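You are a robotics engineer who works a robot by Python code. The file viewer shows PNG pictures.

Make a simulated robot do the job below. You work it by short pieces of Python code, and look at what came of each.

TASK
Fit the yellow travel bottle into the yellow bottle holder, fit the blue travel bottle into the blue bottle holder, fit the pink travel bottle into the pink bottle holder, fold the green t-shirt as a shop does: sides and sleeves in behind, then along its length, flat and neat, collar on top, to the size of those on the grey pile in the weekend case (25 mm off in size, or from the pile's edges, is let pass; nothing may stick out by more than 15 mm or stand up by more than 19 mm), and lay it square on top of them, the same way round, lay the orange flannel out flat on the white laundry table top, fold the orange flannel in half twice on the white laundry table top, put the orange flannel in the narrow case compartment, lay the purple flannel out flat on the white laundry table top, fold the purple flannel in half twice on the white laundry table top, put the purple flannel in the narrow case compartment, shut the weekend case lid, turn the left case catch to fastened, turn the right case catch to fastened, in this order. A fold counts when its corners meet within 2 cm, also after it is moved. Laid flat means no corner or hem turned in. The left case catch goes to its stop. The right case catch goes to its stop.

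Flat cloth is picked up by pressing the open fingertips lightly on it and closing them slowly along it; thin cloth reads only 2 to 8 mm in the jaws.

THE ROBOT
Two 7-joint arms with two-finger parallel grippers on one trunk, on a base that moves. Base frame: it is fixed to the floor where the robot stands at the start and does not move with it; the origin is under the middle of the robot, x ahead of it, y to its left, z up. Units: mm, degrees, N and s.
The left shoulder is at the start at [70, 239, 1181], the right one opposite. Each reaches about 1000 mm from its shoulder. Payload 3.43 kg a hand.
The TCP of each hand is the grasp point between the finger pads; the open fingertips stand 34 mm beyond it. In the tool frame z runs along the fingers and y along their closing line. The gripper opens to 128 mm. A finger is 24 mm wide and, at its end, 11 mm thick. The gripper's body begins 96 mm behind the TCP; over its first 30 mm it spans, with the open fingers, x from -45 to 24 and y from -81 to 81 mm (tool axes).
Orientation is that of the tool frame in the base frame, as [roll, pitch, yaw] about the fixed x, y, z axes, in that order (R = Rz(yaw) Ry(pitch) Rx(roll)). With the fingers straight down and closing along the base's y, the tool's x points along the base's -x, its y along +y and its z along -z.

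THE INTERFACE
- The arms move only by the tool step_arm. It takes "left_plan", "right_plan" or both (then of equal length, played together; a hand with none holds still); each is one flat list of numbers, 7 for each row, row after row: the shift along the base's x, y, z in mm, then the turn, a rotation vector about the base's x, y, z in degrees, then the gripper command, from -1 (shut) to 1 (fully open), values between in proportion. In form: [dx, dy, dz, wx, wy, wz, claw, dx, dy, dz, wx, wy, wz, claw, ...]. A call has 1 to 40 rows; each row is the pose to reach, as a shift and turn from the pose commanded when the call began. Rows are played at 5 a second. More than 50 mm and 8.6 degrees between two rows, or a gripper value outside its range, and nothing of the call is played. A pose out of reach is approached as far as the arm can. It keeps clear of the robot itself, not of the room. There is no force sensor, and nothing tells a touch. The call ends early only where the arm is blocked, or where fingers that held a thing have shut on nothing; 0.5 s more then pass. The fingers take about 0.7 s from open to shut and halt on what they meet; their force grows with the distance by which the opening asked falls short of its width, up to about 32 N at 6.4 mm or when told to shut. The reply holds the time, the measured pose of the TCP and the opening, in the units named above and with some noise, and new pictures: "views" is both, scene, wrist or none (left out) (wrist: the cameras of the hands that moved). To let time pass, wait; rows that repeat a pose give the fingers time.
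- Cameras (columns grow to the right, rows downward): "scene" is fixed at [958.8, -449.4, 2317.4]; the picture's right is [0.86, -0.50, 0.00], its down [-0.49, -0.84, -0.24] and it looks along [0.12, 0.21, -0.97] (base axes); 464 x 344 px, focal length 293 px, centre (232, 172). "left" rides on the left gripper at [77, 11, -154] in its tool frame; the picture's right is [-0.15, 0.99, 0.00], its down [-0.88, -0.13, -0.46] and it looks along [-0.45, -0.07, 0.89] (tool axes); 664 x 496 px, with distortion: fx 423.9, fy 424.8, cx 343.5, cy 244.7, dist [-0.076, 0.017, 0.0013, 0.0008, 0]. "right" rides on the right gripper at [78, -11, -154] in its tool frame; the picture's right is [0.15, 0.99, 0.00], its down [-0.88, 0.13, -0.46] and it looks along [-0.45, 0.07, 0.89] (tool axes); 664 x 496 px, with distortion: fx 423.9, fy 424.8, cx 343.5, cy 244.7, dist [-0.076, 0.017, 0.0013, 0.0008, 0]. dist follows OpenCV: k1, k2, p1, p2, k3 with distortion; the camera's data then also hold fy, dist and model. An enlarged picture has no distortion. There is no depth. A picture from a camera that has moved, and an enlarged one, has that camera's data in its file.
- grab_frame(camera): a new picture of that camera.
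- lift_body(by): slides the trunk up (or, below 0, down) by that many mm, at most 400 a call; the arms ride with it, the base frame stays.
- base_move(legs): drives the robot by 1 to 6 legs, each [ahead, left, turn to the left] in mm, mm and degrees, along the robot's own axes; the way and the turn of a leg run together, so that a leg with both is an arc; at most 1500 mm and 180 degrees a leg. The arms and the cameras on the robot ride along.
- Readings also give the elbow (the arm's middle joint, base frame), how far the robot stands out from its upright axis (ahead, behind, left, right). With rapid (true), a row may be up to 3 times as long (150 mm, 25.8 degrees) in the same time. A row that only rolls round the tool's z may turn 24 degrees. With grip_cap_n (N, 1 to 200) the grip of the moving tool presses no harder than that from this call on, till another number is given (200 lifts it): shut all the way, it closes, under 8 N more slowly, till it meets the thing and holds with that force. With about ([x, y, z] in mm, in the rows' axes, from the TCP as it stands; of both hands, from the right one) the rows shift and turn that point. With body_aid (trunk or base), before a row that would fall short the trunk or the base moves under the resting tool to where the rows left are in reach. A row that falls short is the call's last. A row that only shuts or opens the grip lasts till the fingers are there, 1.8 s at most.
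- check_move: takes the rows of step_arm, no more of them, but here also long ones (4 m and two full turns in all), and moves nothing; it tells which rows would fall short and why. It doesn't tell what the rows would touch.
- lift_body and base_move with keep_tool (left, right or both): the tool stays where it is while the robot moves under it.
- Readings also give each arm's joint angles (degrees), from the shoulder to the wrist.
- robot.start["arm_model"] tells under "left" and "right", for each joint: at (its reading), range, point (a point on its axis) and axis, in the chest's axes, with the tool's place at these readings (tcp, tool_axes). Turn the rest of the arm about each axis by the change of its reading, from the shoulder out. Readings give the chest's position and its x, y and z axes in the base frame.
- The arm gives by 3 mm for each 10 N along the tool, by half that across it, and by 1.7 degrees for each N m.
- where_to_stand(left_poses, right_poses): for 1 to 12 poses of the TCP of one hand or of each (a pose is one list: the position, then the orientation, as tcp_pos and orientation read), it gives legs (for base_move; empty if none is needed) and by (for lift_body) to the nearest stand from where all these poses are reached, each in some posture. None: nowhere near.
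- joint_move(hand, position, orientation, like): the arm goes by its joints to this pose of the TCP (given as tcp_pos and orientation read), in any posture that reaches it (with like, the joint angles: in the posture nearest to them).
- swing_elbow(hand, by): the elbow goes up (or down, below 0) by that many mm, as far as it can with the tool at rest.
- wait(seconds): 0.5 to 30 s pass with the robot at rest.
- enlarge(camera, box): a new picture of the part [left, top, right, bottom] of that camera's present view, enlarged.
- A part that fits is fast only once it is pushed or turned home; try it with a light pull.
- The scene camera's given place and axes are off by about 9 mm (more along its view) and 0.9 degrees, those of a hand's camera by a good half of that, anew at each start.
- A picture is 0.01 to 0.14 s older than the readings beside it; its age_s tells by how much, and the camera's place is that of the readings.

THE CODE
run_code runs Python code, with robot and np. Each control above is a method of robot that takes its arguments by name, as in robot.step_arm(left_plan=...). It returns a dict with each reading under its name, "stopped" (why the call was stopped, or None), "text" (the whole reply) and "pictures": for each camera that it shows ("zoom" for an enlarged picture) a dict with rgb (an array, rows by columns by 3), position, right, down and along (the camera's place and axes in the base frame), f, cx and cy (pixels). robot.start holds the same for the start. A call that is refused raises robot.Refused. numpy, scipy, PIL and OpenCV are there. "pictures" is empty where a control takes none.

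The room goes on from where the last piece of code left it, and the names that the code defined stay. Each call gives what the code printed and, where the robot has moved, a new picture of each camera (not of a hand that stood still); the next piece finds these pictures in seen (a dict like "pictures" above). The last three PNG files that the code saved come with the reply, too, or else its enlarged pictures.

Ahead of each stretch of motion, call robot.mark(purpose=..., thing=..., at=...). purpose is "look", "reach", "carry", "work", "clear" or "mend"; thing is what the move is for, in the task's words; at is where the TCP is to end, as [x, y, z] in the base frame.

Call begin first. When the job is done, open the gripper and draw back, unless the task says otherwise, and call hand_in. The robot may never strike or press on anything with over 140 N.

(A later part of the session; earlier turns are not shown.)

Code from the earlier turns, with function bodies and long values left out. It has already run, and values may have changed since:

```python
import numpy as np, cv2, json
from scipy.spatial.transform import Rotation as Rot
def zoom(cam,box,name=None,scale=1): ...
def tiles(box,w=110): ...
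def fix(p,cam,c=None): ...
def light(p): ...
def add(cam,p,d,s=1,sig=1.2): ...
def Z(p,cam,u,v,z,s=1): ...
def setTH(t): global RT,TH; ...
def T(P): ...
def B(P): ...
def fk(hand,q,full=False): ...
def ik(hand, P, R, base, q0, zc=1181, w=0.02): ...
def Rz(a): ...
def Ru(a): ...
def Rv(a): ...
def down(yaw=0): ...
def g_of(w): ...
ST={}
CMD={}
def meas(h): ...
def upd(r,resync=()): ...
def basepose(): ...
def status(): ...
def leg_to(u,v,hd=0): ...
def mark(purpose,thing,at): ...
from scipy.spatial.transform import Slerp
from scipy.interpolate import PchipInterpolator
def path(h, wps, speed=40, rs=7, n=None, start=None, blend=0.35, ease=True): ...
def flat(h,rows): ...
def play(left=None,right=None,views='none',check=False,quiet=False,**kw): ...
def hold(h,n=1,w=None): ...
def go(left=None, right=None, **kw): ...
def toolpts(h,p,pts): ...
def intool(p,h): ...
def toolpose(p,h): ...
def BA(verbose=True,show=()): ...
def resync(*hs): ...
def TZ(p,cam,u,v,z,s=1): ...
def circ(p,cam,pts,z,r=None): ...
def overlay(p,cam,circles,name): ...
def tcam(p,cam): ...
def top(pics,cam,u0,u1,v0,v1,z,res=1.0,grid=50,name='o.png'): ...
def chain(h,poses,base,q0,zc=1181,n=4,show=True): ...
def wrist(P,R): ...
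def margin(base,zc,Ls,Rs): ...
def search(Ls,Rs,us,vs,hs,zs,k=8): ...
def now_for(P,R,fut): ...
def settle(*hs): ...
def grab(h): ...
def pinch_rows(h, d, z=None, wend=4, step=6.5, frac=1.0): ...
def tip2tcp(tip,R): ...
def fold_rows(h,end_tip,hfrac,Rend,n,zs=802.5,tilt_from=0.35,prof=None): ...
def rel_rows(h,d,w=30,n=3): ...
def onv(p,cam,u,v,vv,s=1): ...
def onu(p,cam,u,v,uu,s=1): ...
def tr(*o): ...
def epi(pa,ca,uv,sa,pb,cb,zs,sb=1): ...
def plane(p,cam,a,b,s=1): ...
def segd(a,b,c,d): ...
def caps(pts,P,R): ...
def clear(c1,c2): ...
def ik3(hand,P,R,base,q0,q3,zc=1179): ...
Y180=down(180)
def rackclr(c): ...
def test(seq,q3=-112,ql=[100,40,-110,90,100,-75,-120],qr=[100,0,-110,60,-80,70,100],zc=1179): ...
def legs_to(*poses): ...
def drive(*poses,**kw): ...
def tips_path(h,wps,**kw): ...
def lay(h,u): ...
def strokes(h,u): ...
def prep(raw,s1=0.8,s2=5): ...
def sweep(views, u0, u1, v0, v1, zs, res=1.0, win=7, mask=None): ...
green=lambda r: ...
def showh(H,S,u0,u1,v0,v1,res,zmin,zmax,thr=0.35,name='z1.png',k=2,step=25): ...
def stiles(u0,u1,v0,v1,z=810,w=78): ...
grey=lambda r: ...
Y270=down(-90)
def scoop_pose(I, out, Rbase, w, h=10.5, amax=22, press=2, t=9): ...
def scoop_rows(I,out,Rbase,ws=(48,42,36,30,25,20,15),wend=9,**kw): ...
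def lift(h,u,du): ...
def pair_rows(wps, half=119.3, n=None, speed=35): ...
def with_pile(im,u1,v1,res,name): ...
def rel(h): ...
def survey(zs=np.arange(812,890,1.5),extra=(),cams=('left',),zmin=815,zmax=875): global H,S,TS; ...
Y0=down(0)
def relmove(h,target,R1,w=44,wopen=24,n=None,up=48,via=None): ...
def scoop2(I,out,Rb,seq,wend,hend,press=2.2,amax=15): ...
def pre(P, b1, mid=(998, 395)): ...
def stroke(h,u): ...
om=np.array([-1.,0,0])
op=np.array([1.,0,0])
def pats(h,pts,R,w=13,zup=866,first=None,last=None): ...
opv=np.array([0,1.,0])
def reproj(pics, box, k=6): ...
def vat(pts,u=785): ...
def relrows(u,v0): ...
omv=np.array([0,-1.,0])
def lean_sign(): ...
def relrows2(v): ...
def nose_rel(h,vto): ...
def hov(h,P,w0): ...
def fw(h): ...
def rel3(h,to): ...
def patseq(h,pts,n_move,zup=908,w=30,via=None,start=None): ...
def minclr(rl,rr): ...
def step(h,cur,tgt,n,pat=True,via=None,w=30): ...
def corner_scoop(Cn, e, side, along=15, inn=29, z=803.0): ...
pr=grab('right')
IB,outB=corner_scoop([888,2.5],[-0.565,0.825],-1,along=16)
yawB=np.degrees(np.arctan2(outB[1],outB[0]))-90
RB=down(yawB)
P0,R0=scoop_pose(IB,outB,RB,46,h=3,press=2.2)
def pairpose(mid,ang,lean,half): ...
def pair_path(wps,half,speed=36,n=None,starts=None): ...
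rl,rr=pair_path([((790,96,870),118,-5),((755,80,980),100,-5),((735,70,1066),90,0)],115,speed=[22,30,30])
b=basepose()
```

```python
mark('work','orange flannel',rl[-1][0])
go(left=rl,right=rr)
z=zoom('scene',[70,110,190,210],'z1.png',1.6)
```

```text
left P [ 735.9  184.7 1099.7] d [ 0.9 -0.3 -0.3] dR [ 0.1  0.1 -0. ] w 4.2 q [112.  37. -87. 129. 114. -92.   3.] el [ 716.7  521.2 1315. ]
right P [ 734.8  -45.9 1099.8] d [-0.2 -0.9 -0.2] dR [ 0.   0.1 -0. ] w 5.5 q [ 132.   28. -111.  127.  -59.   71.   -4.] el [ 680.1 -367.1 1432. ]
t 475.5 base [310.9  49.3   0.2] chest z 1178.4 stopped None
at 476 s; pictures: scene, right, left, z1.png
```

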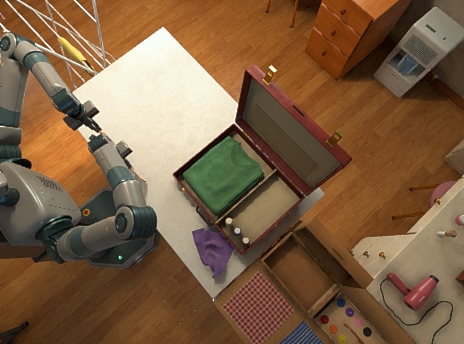

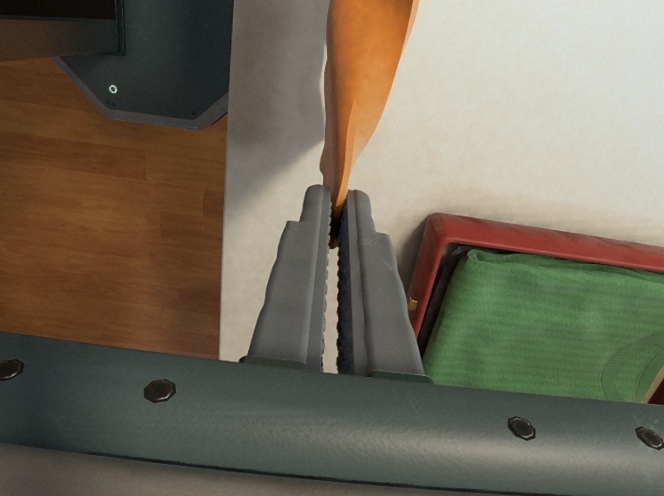

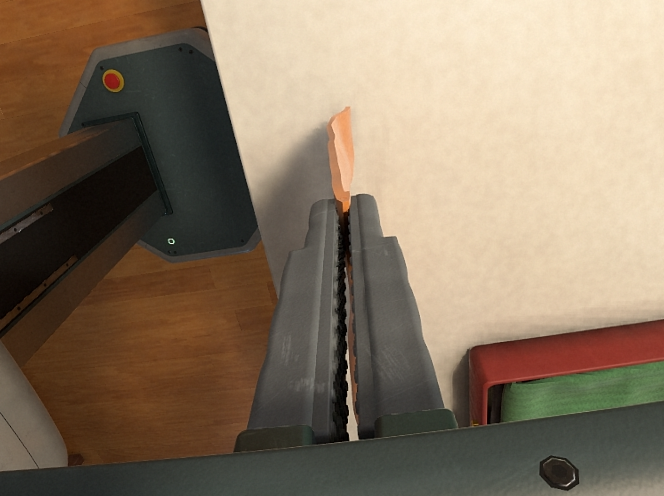

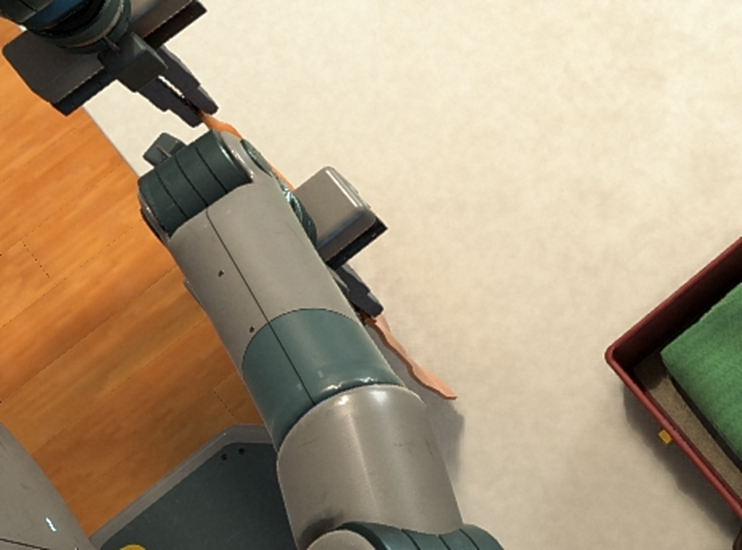

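```python
rl,rr=pair_path([((762,70,1033),90,-2),((830,70,980),90,-8),((903,70,915),90,-14),((962,70,848),90,-18),((996,70,808),90,-18)],115.5,speed=[24,28,28,24,14])
print(len(rl))
mark('work','orange flannel',rl[-1][0])
go(left=rl,right=rr)
TS=stiles(700,1060,-100,240,803)
top(TS,'scene',680,1080,-130,270,803,0.6,name='z1.png')
```

```text
19
left P [1006.8  185.1  840.5] d [ 0.2 -0.4  0.2] dR [-0.1 -0.4  0.1] w 4.2 q [ 85.  16. -99.  56. 103. -92. -50.] el [ 800.5  376.3 1136. ]
right P [1006.2  -46.9  840.2] d [-0.3 -1.4 -0.1] dR [ 0.1 -0.1  0.2] w 5.5 q [  92.    9. -118.   54.  -60.   83.  -52.] el [ 810.2 -229.9 1178. ]
t 480.2 base [310.8  49.3   0.2] chest z 1177.4 stopped None
at 480 s; pictures: scene, right, left, z1.png
```

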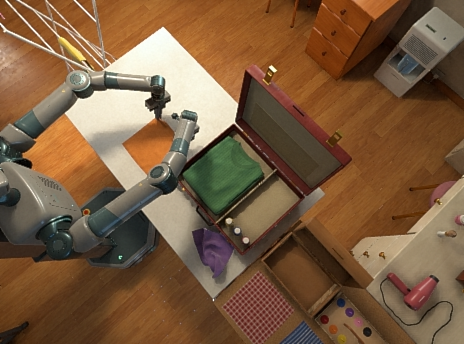

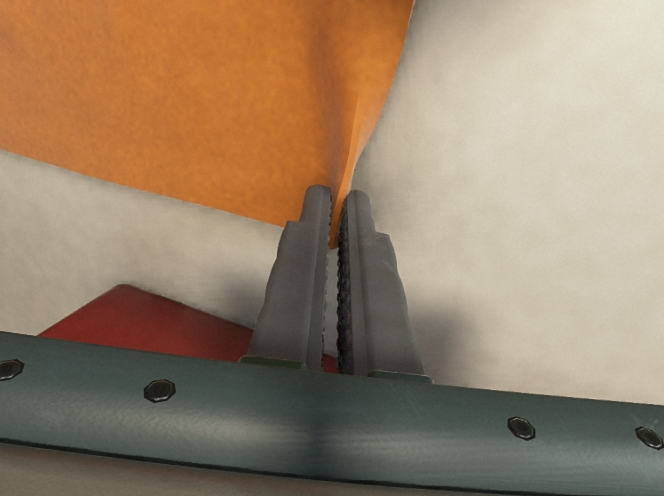

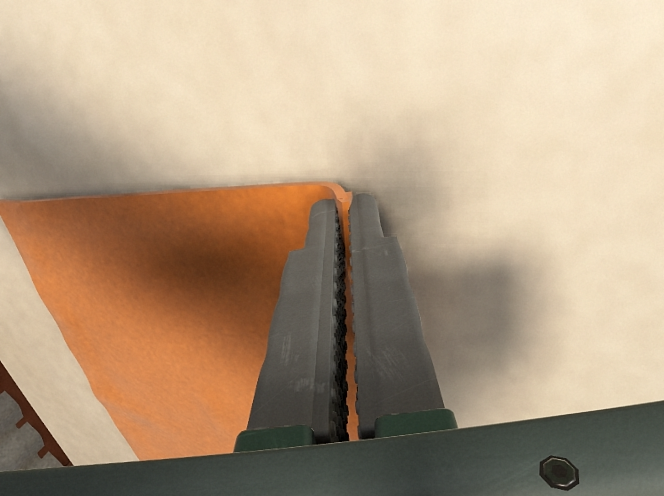

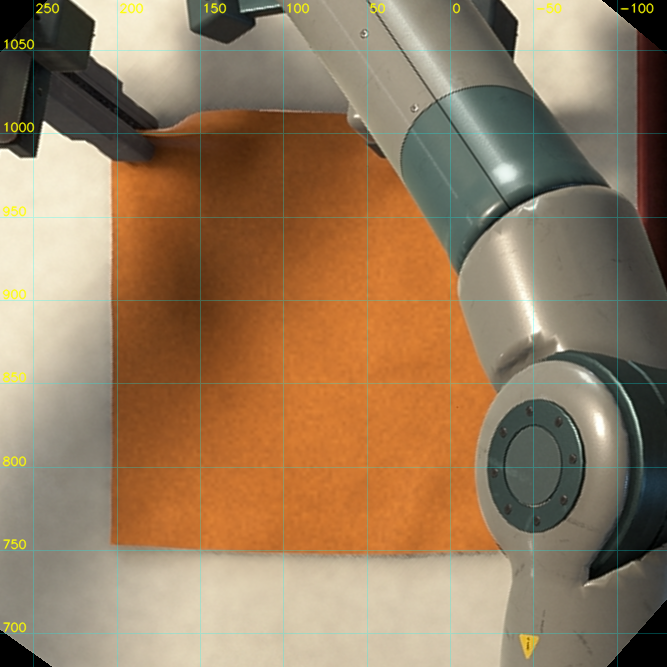

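```python
def unscoop(h,out,Rbase,ws=(14,26,40,50),hh=7,amax=18,dz=0,up=40,back=6):
    P,R,_=CMD[h]; out=np.array(out,float); c=R[:,1]*np.sign(R[:,1]@out)
    I=np.array(P)+34*R[:,2]-c*2.5+[0,0,dz]
    rows=[scoop_pose(I,out,Rbase,w,h=hh,amax=amax,press=0)+(float(w),) for w in ws]
    Pe,Re,we=rows[-1]
    if up: rows+=path(h,[(Pe+out*back+[0,0,up],Re,we)],start=rows[-1],speed=22)
    return rows
rl=unscoop('left',op,Y270); rr=unscoop('right',op,Y270)
mark('clear','orange flannel',rl[-1][0])
go(left=rl,right=rr)
pl=grab('left'); pr=grab('right')
TS=stiles(700,1060,-100,240,803)
top(TS,'scene',680,1080,-130,270,803,0.6,name='z1.png')
top([pl],'left',720,1060,-90,250,803,0.5,name='z2.png')
top([pr],'right',720,1060,-90,250,803,0.5,name='z3.png')
```

```text
left P [1029.2  185.5  879.6] d [0.7 0.  0. ] dR [ 0.2 -0.  -0. ] w 50.0 q [ 89.  20. -98.  66.  97. -86. -44.] el [ 796.1  402.4 1165. ]
right P [1027.9  -46.7  879. ] d [-0.6 -1.2 -0.6] dR [0.1 0.2 0.2] w 50.2 q [  98.   12. -119.   64.  -65.   74.  -46.] el [ 805.  -253.3 1224. ]
t 482.2 base [310.8  49.3   0.2] chest z 1178.5 stopped None
at 482 s; pictures: scene, right, left, z1.png, z2.png, z3.png
```

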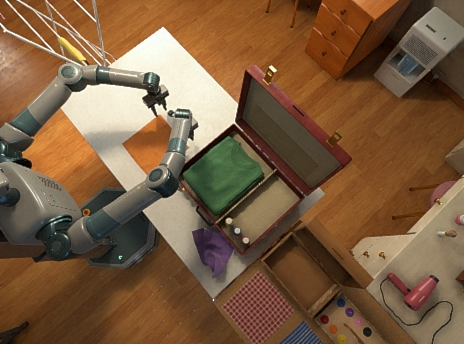

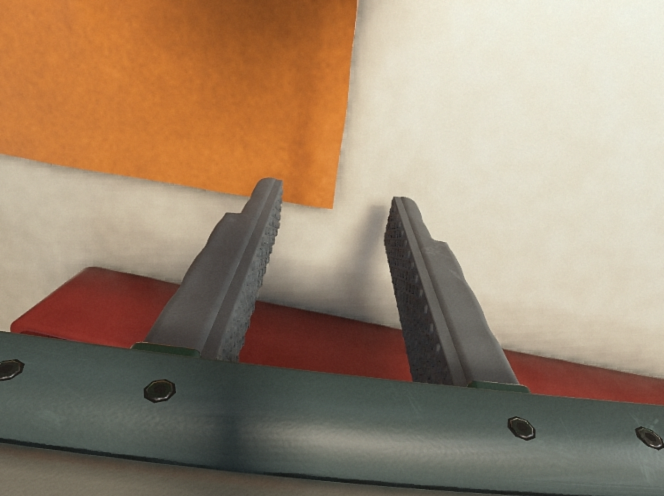

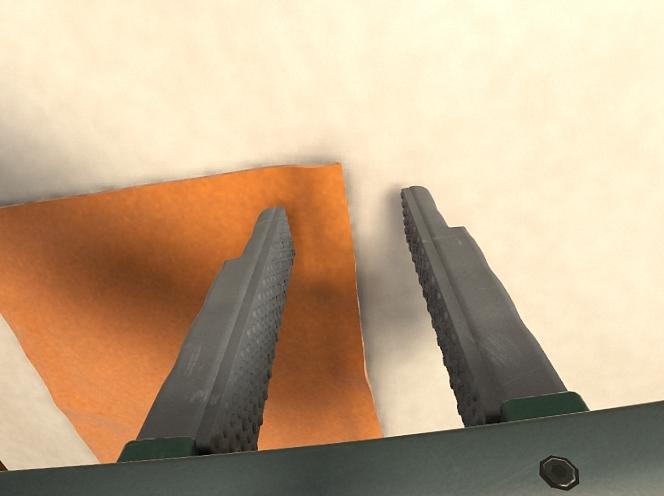

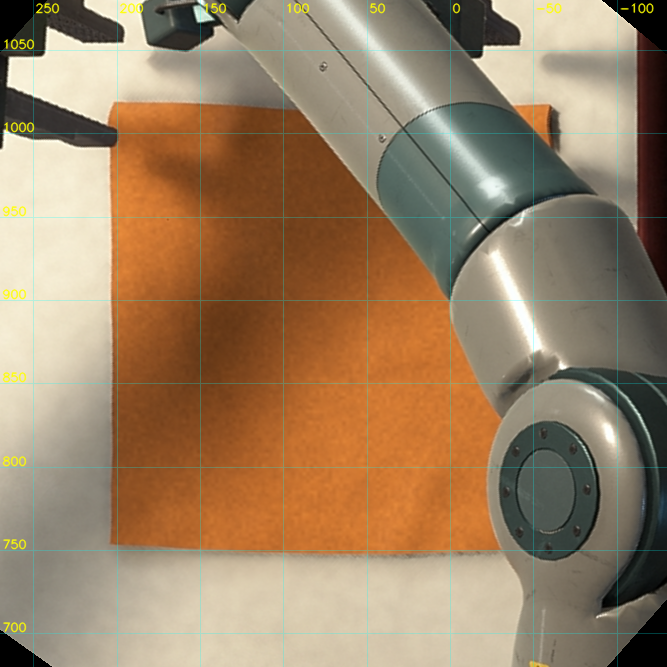

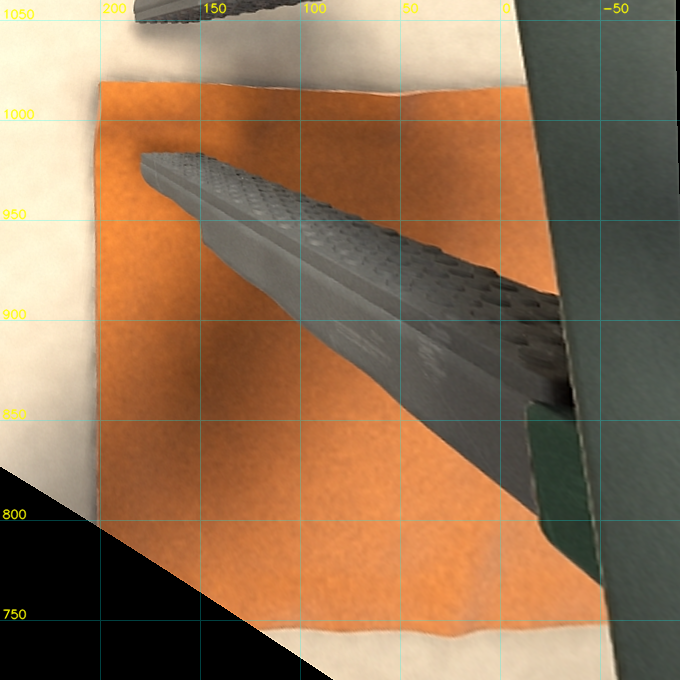

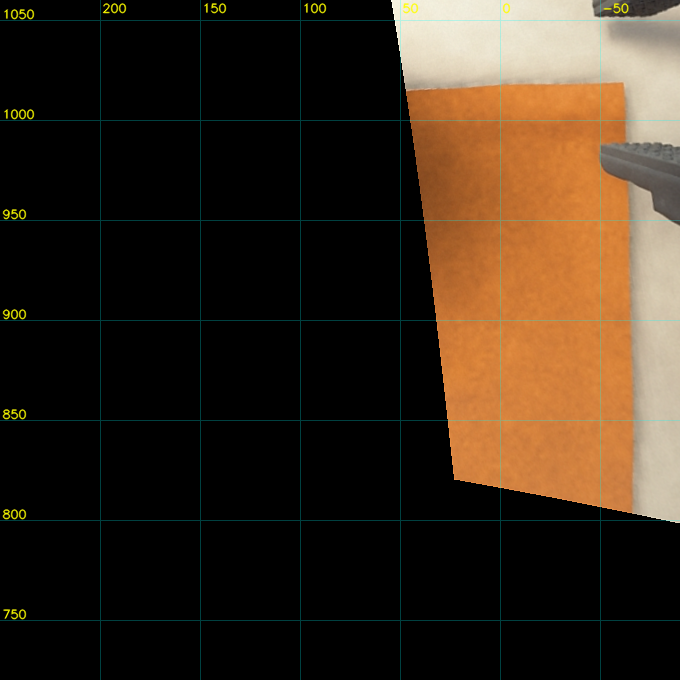

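```python
upd(robot.wait(seconds=1.0))
WS=(41,36,31,26,21,15)
def scoop_in(h,I,out,Rb,w=46,hh=3,press=2.2,amax=12,ws=WS,wend=4,via=(),n=None,above=12):
    P0,R0=scoop_pose(I,out,Rb,w,h=hh,press=press,amax=amax)
    rows=path(h,list(via)+[(P0+[0,0,above],R0,w),(P0,R0,w)],speed=[34]*len(via)+[22,7],n=n)
    return rows+scoop_rows(I,out,Rb,ws=ws,wend=wend,h=hh,press=press,amax=amax)
rl=scoop_in('left',[990,184.5,803],op,Y270); rr=scoop_in('right',[989.5,-46,803],op,Y270,n=len(rl)-9)
mark('reach','orange flannel',rl[-1][0])
go(left=rl,right=rr)
z=zoom('left',[220,110,460,290],'z1.png',1.0); z=zoom('right',[220,110,460,290],'z2.png',1.0)
```

```text
left P [1000.7  183.9  836.1] d [ 1.6 -0.6  2.5] dR [ 0.1 -0.4  0.1] w 4.4 q [  85.   20. -100.   66.   99.  -86.  -44.] el [ 794.1  402.8 1140. ]
right P [999.2 -47.  836.2] d [ 0.6 -1.   2.6] dR [ 0.2 -0.4 -0.2] w 4.2 q [  94.   13. -119.   65.  -64.   74.  -46.] el [ 806.5 -256.6 1196. ]
t 486.2 base [310.9  49.3   0.2] chest z 1178.7 stopped None
at 486 s; pictures: scene, right, left, z1.png, z2.png
```

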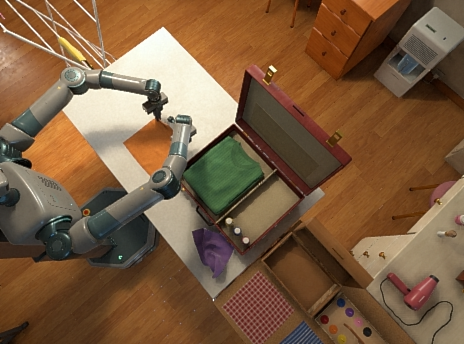

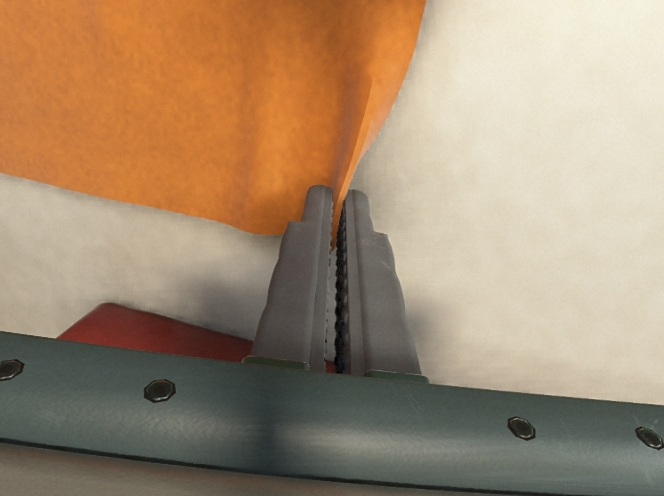

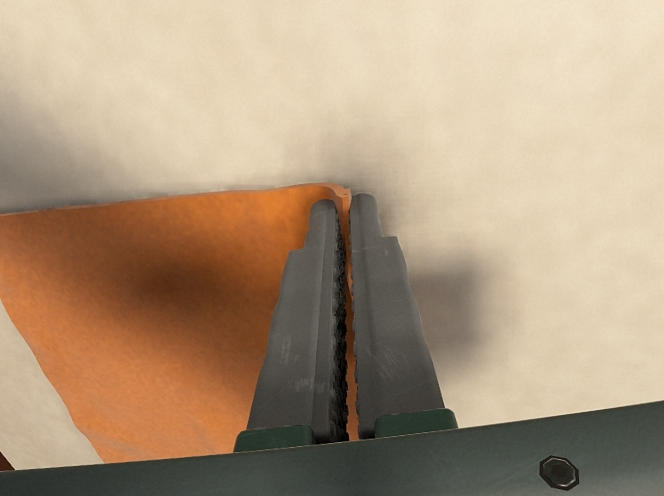

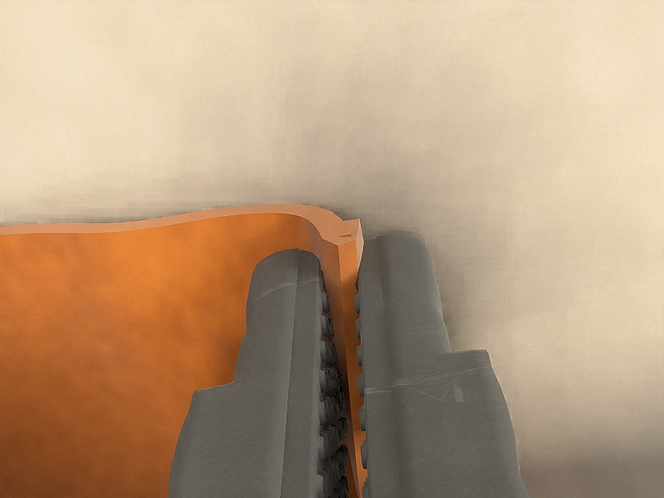

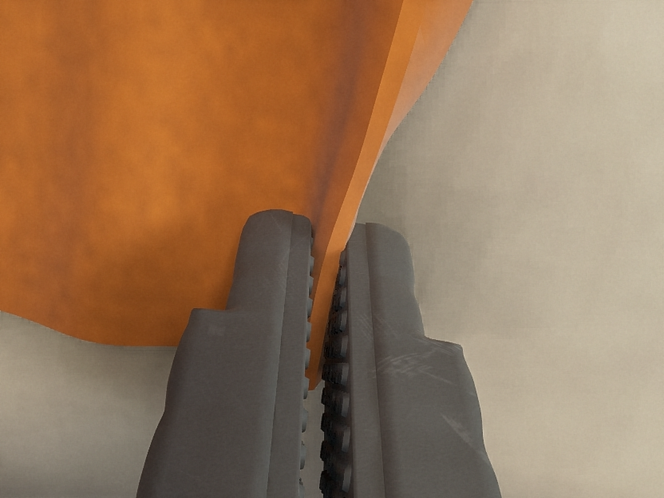

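```python
Rend=Rv(-16)@Y270
rl=fold_rows('left',[779,185.5,822],0.8,Rend,15); rr=fold_rows('right',[775,-46.5,822],0.8,Rend,15)
b=basepose(); print(minclr(rl,rr))
mark('work','orange flannel',rl[-1][0])
go(left=rl,right=rr)
pl=grab('left'); pr=grab('right')
TS=stiles(700,960,-100,240,803)
top(TS,'scene',680,980,-130,270,803,0.6,name='z1.png')
top([pl],'left',700,920,60,240,803,0.3,grid=20,name='z2.png')
top([pr],'right',700,920,-120,60,803,0.3,grid=20,name='z3.png')
```

```text
[76, 76, 76, 76, 76, 77, 77, 77]
left P [769.8 185.2 854.7] d [ 0.2 -0.3  0. ] dR [0.1 0.1 0.1] w 4.2 q [  88.   35. -107.  138.   60.  -83.   16.] el [ 749.5  511.3 1156. ]
right P [765.  -47.5 854.9] d [-0.6 -1.   0.2] dR [-0.   0.1  0.1] w 4.2 q [ 106.   20. -128.  136. -119.   65.   32.] el [ 782.8 -315.4 1272. ]
t 489.5 base [310.9  49.3   0.2] chest z 1178.4 stopped None
at 490 s; pictures: scene, right, left, z1.png, z2.png, z3.png
```

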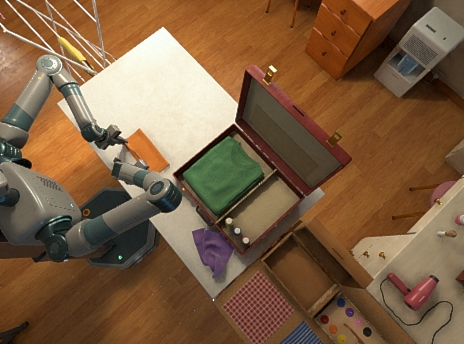

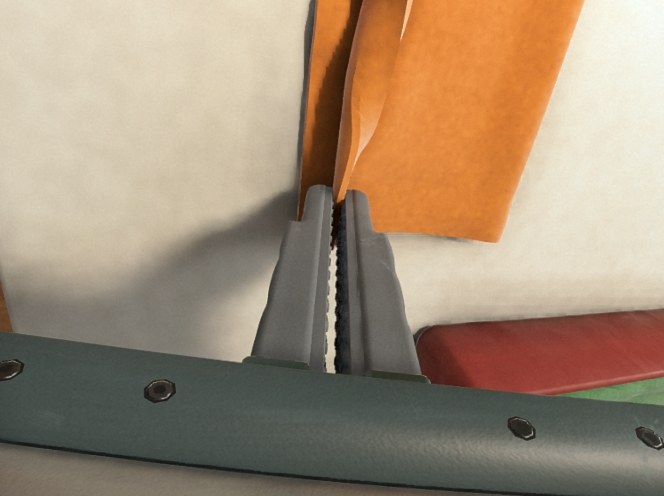

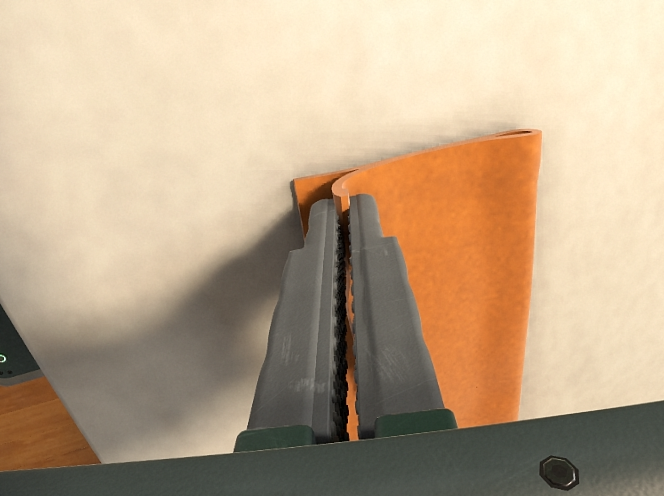

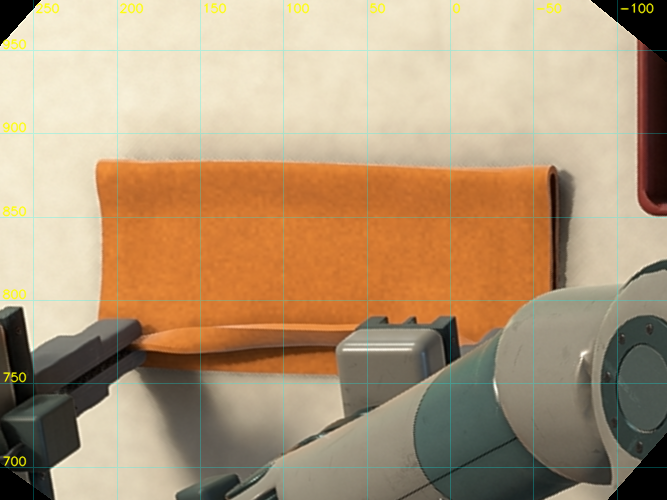

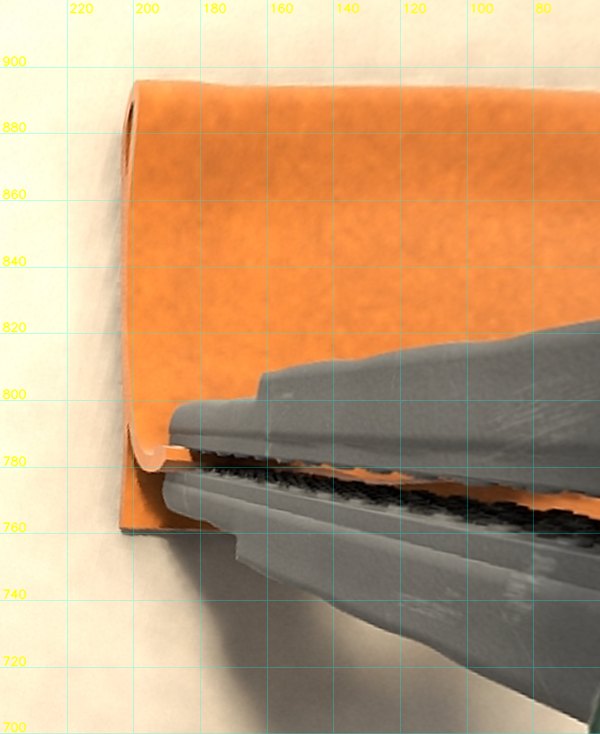

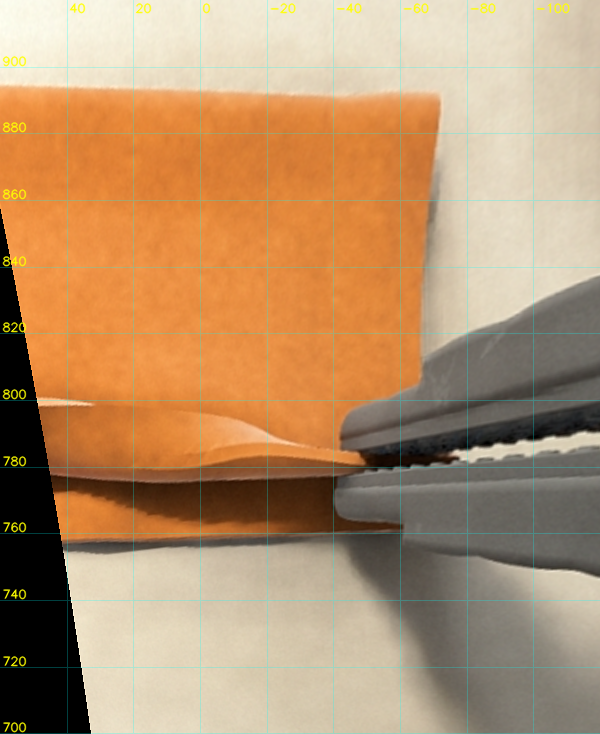

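```python
Rend=Rv(-22)@Y270
rl=tips_path('left',[([783.5,187.5,812],Rend,0)],n=3); rr=tips_path('right',[([783,-48,812],Rend,0)],n=3)
go(left=rl,right=rr,quiet=True)
rl=unscoop('left',om,Y270,ws=(14,26,40,50),hh=7,amax=22,up=45,back=-2); rr=unscoop('right',om,Y270,ws=(14,26,40,50),hh=7,amax=22,up=45,back=-2)
mark('clear','orange flannel',rl[-1][0])
go(left=rl,right=rr)
pl=grab('left'); pr=grab('right')
TS=stiles(700,960,-100,240,803)
top(TS,'scene',680,980,-130,270,806,0.6,name='z1.png')
top([pl],'left',700,920,60,240,806,0.3,grid=20,name='z2.png')
top([pr],'right',700,920,-120,60,806,0.3,grid=20,name='z3.png')
```

```text
left P [759.1 187.4 888.5] d [ 0.1 -0.1 -0.2] dR [ 0.1 -0.1  0.1] w 49.8 q [  93.   36. -104.  135.   76.  -81.   10.] el [ 745.6  518.1 1188. ]
right P [757.8 -48.9 889.1] d [-0.7 -0.9  0.4] dR [ 0.  -0.2  0.1] w 49.8 q [ 109.   24. -123.  133. -101.   62.   19.] el [ 768.5 -338.2 1295. ]
t 492.8 base [310.8  49.3   0.2] chest z 1177.6 stopped None
at 493 s; pictures: scene, right, left, z1.png, z2.png, z3.png
```

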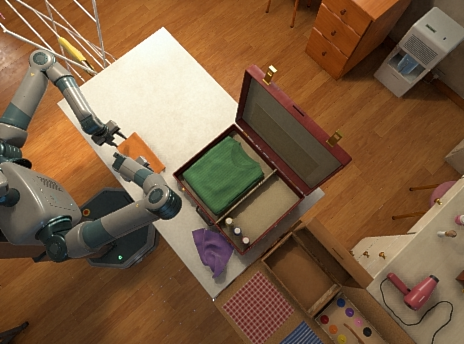

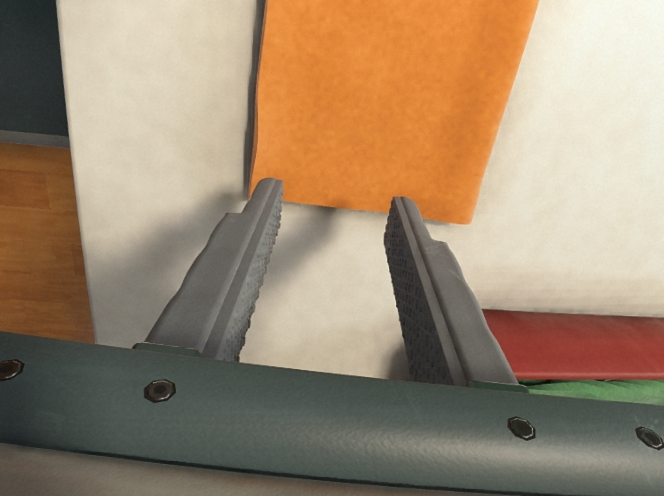

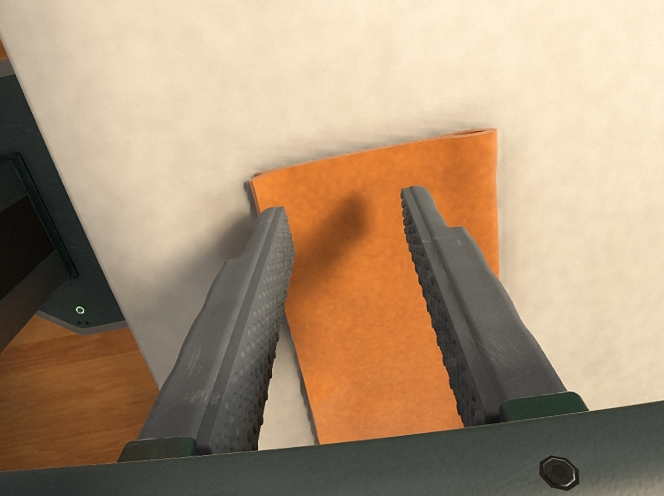

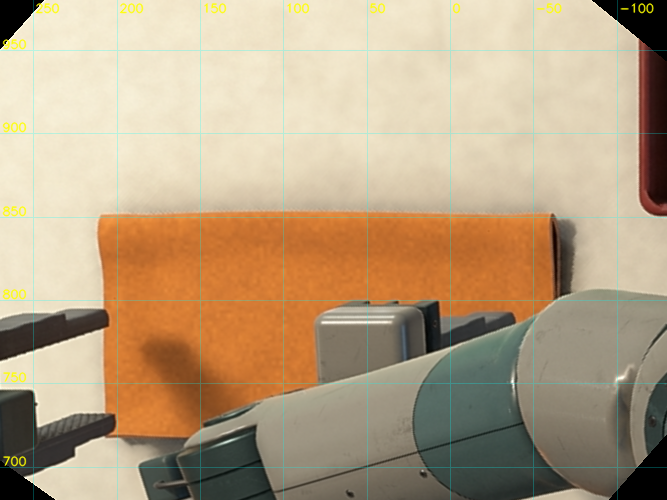

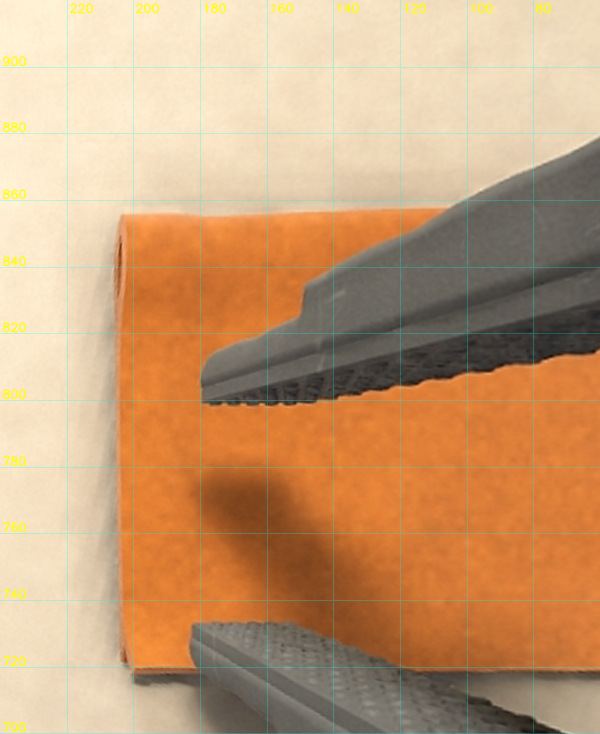

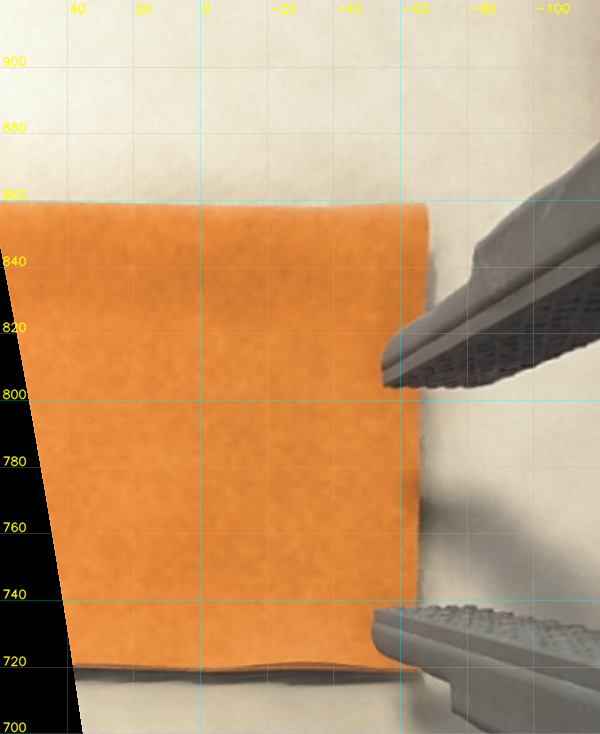

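```python
b=basepose()
I2=[784,-65+29,806.5]
Ps,Rs=scoop_pose(I2,omv,Y180,46,h=6.5,press=2.2,amax=16)
Re=Ru(-22)@Y180; Pe=tip2tcp([784,180,818],Re); print(Re[:,2])
ql=list(ST['left_joint angles']); qr=list(ST['right_joint angles'])
for L in ([900,380,960],[980,350,950],[820,420,960],[760,440,1000],[1000,300,930],[640,430,960]):
    print(L); test([(b,L,Y270,Ps,Rs),(b,L,Y270,Pe,Re)],q3=-104,ql=ql,qr=qr)
```

```text
[ 0.  -0.4 -0.9]
[900, 380, 960]
   [ 101.   53. -104.  104.   96.  -84.  -40.] 0 [ 658.  614. 1229.] | [  90.   35. -110.  123. -101.   67.   90.] 0 [ 750. -411. 1172.] clr 348 rack 31
   [ 101.   53. -104.  104.   96.  -84.  -40.] 0 [ 658.  614. 1229.] | [  91.  -16. -110.   81.  -83.   92.   96.] 0 [ 784.  -38. 1180.] clr 27 rack 31
[980, 350, 950]
   [  99.   42. -104.   87.   97.  -83.  -47.] 0 [ 715.  556. 1225.] | [  90.   35. -110.  123. -101.   67.   90.] 0 [ 750. -411. 1172.] clr 339 rack 74
   [  99.   42. -104.   87.   97.  -83.  -47.] 0 [ 715.  556. 1225.] | [  91.  -16. -110.   81.  -83.   92.   96.] 0 [ 784.  -38. 1180.] clr 69 rack 74
[820, 420, 960]
   [ 103.   65. -104.  118.   94.  -86.  -38.] 0 [ 587.  664. 1219.] | [  90.   35. -110.  123. -101.   67.   90.] 0 [ 750. -411. 1172.] clr 359 rack 56
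   [ 103.   65. -104.  118.   94.  -86.  -38.] 0 [ 587.  664. 1219.] | [  91.  -16. -110.   81.  -83.   92.   96.] 0 [ 784.  -38. 1180.] clr 41 rack 56
[760, 440, 1000]
   [ 110.   72. -104.  126.   98.  -91.  -37.] 0 [ 532.  689. 1227.] | [  90.   35. -110.  123. -101.   67.   90.] 0 [ 750. -411. 1172.] clr 359 rack 77
   [ 110.   72. -104.  126.   98.  -91.  -37.] 0 [ 532.  689. 1227.] | [  91.  -16. -110.   81.  -83.   92.   96.] 0 [ 784.  -38. 1180.] clr 64 rack 77
[1000, 300, 930]
   [  97.   36. -104.   83.   97.  -81.  -44.] 0 [ 744.  516. 1215.] | [  90.   35. -110.  123. -101.   67.   90.] 0 [ 750. -411. 1172.] clr 297 rack 114
   [  97.   36. -104.   83.   97.  -81.  -44.] 0 [ 744.  516. 1215.] | [  91.  -16. -110.   81.  -83.   92.   96.] 0 [ 784.  -38. 1180.] clr 44 rack 114
[640, 430, 960]
   [ 106.   83. -104.  142.   96.  -90.  -32.] 22 [ 459.  712. 1195.] | [  90.   35. -110.  123. -101.   67.   90.] 0 [ 750. -411. 1172.] clr 359 rack 141
   [ 106.   83. -104.  142.   96.  -90.  -32.] 22 [ 459.  712. 1195.] | [  91.  -16. -110.   81.  -83.   92.   96.] 0 [ 784.  -38. 1180.] clr 84 rack 141
at 493 s; pictures: none, as the robot has not moved
```

```python
I2=[784,203-29,806.5]
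Ps,Rs=scoop_pose(I2,opv,Y0,46,h=6.5,press=2.2,amax=16)
Re=Ru(22)@Y0; Pe=tip2tcp([784,-42,818],Re); print(Re[:,2])
for Rr_ in ([750,-300,930],[750,-330,930],[720,-310,900]):
  for RR in (Y0,down(-45)):
    print(Rr_); test([(b,Ps,Rs,Rr_,RR),(b,Pe,Re,Rr_,RR)],q3=-104,ql=ql,qr=qr)
test([(b,[770,200,900],Y0,*scoop_pose([784,-36,812],omv,Y0,46,h=13,press=2.2,amax=22))],q3=-104,ql=ql,qr=qr)
```

```text
[ 0.   0.4 -0.9]
[750, -300, 930]
   [  86.   42. -104.  124.   78.  -71.   84.] 0 [ 720.  552. 1146.] | [ 104.   69. -110.  131.  -90.   82. -118.] 0 [ 563. -578. 1215.] clr 346 rack 80
   [  87.  -10. -104.   87.   90.  -98.   98.] 0 [ 796.  185. 1148.] | [ 104.   69. -110.  131.  -90.   82. -118.] 0 [ 563. -578. 1215.] clr 22 rack 415
[750, -300, 930]
   [  86.   42. -104.  124.   78.  -71.   84.] 0 [ 720.  552. 1146.] | [ 104.   69. -110.  131.  -90.   82.  -73.] 0 [ 563. -577. 1215.] clr 359 rack 80
   [  87.  -10. -104.   87.   90.  -98.   98.] 0 [ 796.  185. 1148.] | [ 104.   69. -110.  131.  -90.   82.  -73.] 0 [ 563. -577. 1215.] clr 32 rack 415
[750, -330, 930]
   [  86.   42. -104.  124.   78.  -71.   84.] 0 [ 720.  552. 1146.] | [ 105.   73. -110.  130.  -90.   83. -124.] 0 [ 537. -589. 1209.] clr 359 rack 80
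   [  87.  -10. -104.   87.   90.  -98.   98.] 0 [ 796.  185. 1148.] | [ 105.   73. -110.  130.  -90.   83. -124.] 0 [ 537. -589. 1209.] clr 51 rack 415
[750, -330, 930]
   [  86.   42. -104.  124.   78.  -71.   84.] 0 [ 720.  552. 1146.] | [ 105.   73. -110.  130.  -90.   83.  -79.] 0 [ 537. -589. 1209.] clr 359 rack 80
   [  87.  -10. -104.   87.   90.  -98.   98.] 0 [ 796.  185. 1148.] | [ 105.   73. -110.  130.  -90.   83.  -79.] 0 [ 537. -589. 1209.] clr 61 rack 415
[720, -310, 900]
   [  86.   42. -104.  124.   78.  -71.   84.] 0 [ 720.  552. 1146.] | [ 100.   73. -110.  135.  -96.   80. -117.] 0 [ 539. -589. 1195.] clr 354 rack 80
   [  87.  -10. -104.   87.   90.  -98.   98.] 0 [ 796.  185. 1148.] | [ 100.   73. -110.  135.  -96.   80. -117.] 0 [ 539. -589. 1195.] clr 51 rack 415
[720, -310, 900]
   [  86.   42. -104.  124.   78.  -71.   84.] 0 [ 720.  552. 1146.] | [ 100.   73. -110.  135.  -96.   80.  -72.] 0 [ 539. -589. 1195.] clr 359 rack 80
   [  87.  -10. -104.   87.   90.  -98.   98.] 0 [ 796.  185. 1148.] | [ 100.   73. -110.  135.  -96.   80.  -72.] 0 [ 539. -589. 1195.] clr 53 rack 415
   [  95.   38. -104.  128.   86.  -79.   90.] 0 [ 736.  530. 1202.] | [  90.   40. -110.  124. -101.   60.  -94.] 0 [ 731. -440. 1168.] clr 123 rack 100
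at 493 s; pictures: none, as the robot has not moved
```

```python
I2=[784,203-30,806.5]
Ps,Rs=scoop_pose(I2,opv,Y0,48,h=6.5,press=2.2,amax=16)
rl=path('left',[(Ps+[0,0,24],Rs,48)],rs=8)
rr=path('right',[([750,-330,930],down(-10),52)],rs=8,n=len(rl))
print(len(rl),minclr(rl,rr))
mark('reach','orange flannel',Ps)
go(left=rl,right=rr)
pl=grab('left'); top([pl],'left',700,880,120,240,806,0.25,grid=20,name='z1.png')
```

```text
13 [90, 146, 198, 257, 293, 338, 359]
left P [783.8 199.6 859.4] d [-0.2 -1.1  0.1] dR [ 0.3 -0.1 -0.2] w 49.8 q [ 84.  43. -97. 126.  80. -77.  84.] el [ 716.7  555.8 1138. ]
right P [ 750.  -331.6  929.3] d [ 0.  -1.6 -0.7] dR [ 0.  -0.   0.1] w 49.8 q [ 115.   72. -122.  130.  -89.   79. -114.] el [ 535.  -588.1 1231. ]
t 496.6 base [310.8  49.3   0.2] chest z 1177.6 stopped None
at 497 s; pictures: scene, right, left, z1.png
```

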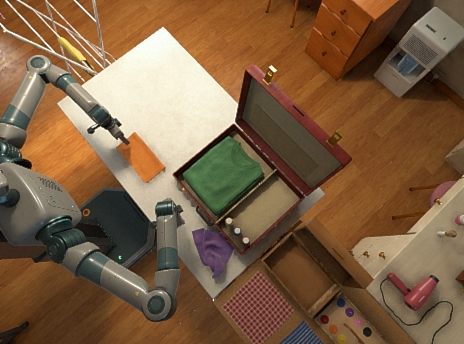

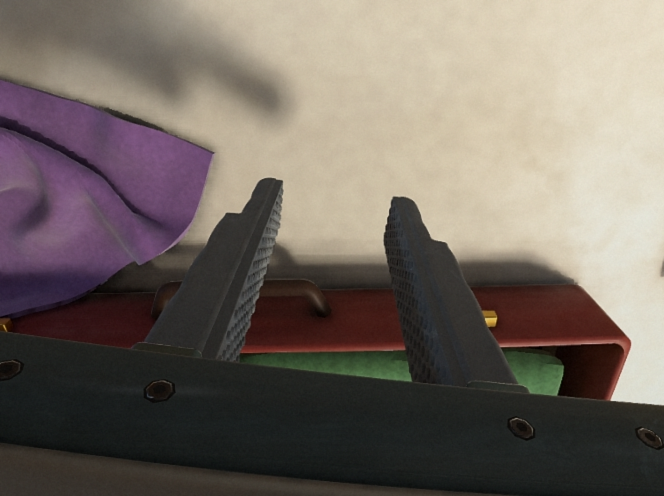

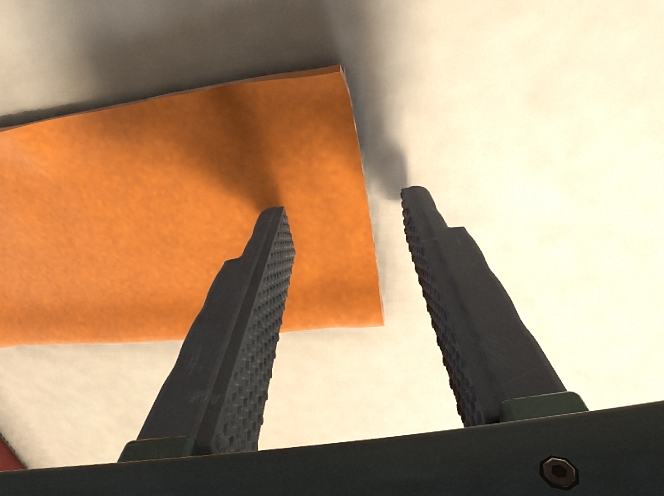

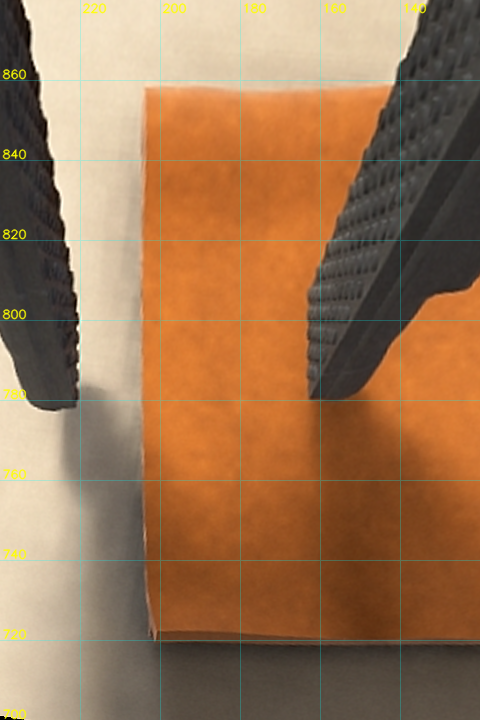

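```python
I2=[784,204-30,806.5]
Ps,Rs=scoop_pose(I2,opv,Y0,48,h=6.5,press=2.2,amax=16)
rl=path('left',[(Ps,Rs,48)],speed=9)+scoop_rows(I2,opv,Y0,ws=(43,38,33,28,23,18,14),wend=7,h=6.5,press=2.2,amax=16)
go(left=rl)
z=zoom('left',[160,40,460,340],'z1.png',1.3)
```

```text
left P [784.5 186.4 837.5] d [ 0.5 -0.3  1.5] dR [ 0.1 -0.2  0.1] w 8.4 q [ 78.  46. -95. 126.  78. -68.  80.] el [ 694.9  575.9 1110. ]
right P [ 750.  -331.2  929.5] d [-0.  -1.2 -0.5] dR [-0.  -0.1  0.1] w 49.8 q [ 115.   72. -122.  130.  -89.   79. -114.] el [ 536.2 -587.3 1231. ]
t 499.7 base [310.9  49.3   0.2] chest z 1177.6 stopped None
at 500 s; pictures: scene, left, z1.png
```

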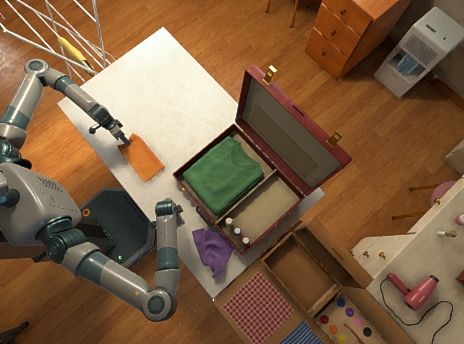

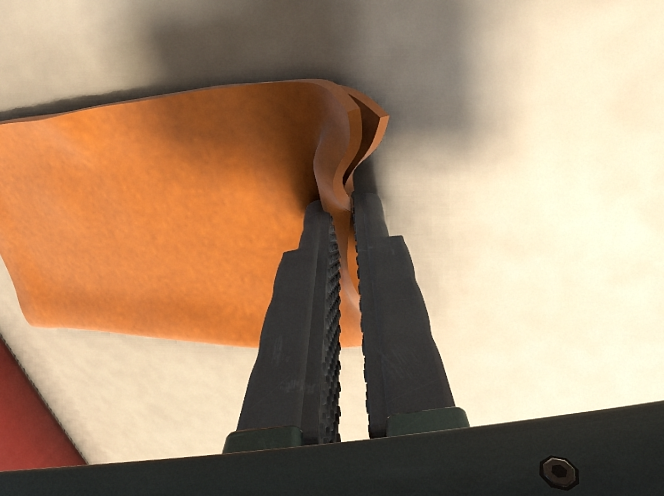

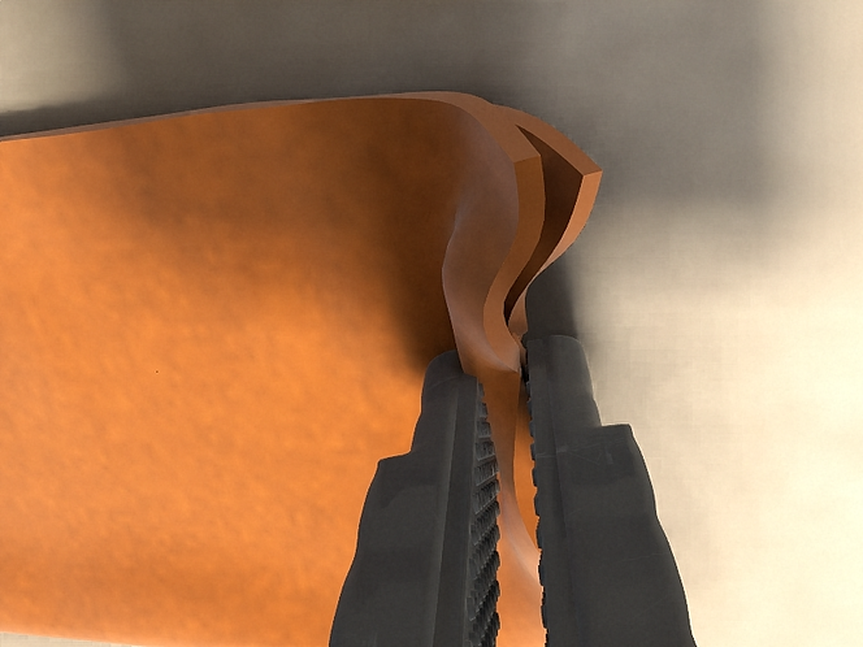

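```python
Rend=Ru(22)@Y0
rl=fold_rows('left',[784,-38,832],0.8,Rend,15)
mark('work','orange flannel',rl[-1][0])
go(left=rl)
pl=grab('left'); pr=grab('right')
TS=stiles(680,900,-120,140,803)
top(TS,'scene',680,900,-130,150,806,0.4,grid=20,name='z1.png')
top([pl],'left',680,900,-130,150,806,0.4,grid=20,name='z2.png')
z=zoom('left',[200,40,560,400],'z3.png',1.3)
```

```text
left P [784.1 -51.2 863.1] d [ 0.1 -0.5 -0.4] dR [ 0.1 -0.1  0.2] w 7.8 q [  89.   -9. -104.   90.   93.  -98.   99.] el [ 799.7  189.5 1166. ]
right P [ 750.1 -331.6  929.3] d [ 0.1 -1.6 -0.7] dR [ 0.1 -0.1  0.1] w 49.8 q [ 115.   72. -121.  130.  -90.   79. -113.] el [ 537.2 -587.5 1231. ]
t 503.9 base [310.9  49.3   0.2] chest z 1178.2 stopped None
at 505 s; pictures: scene, left, z1.png, z2.png, z3.png
```

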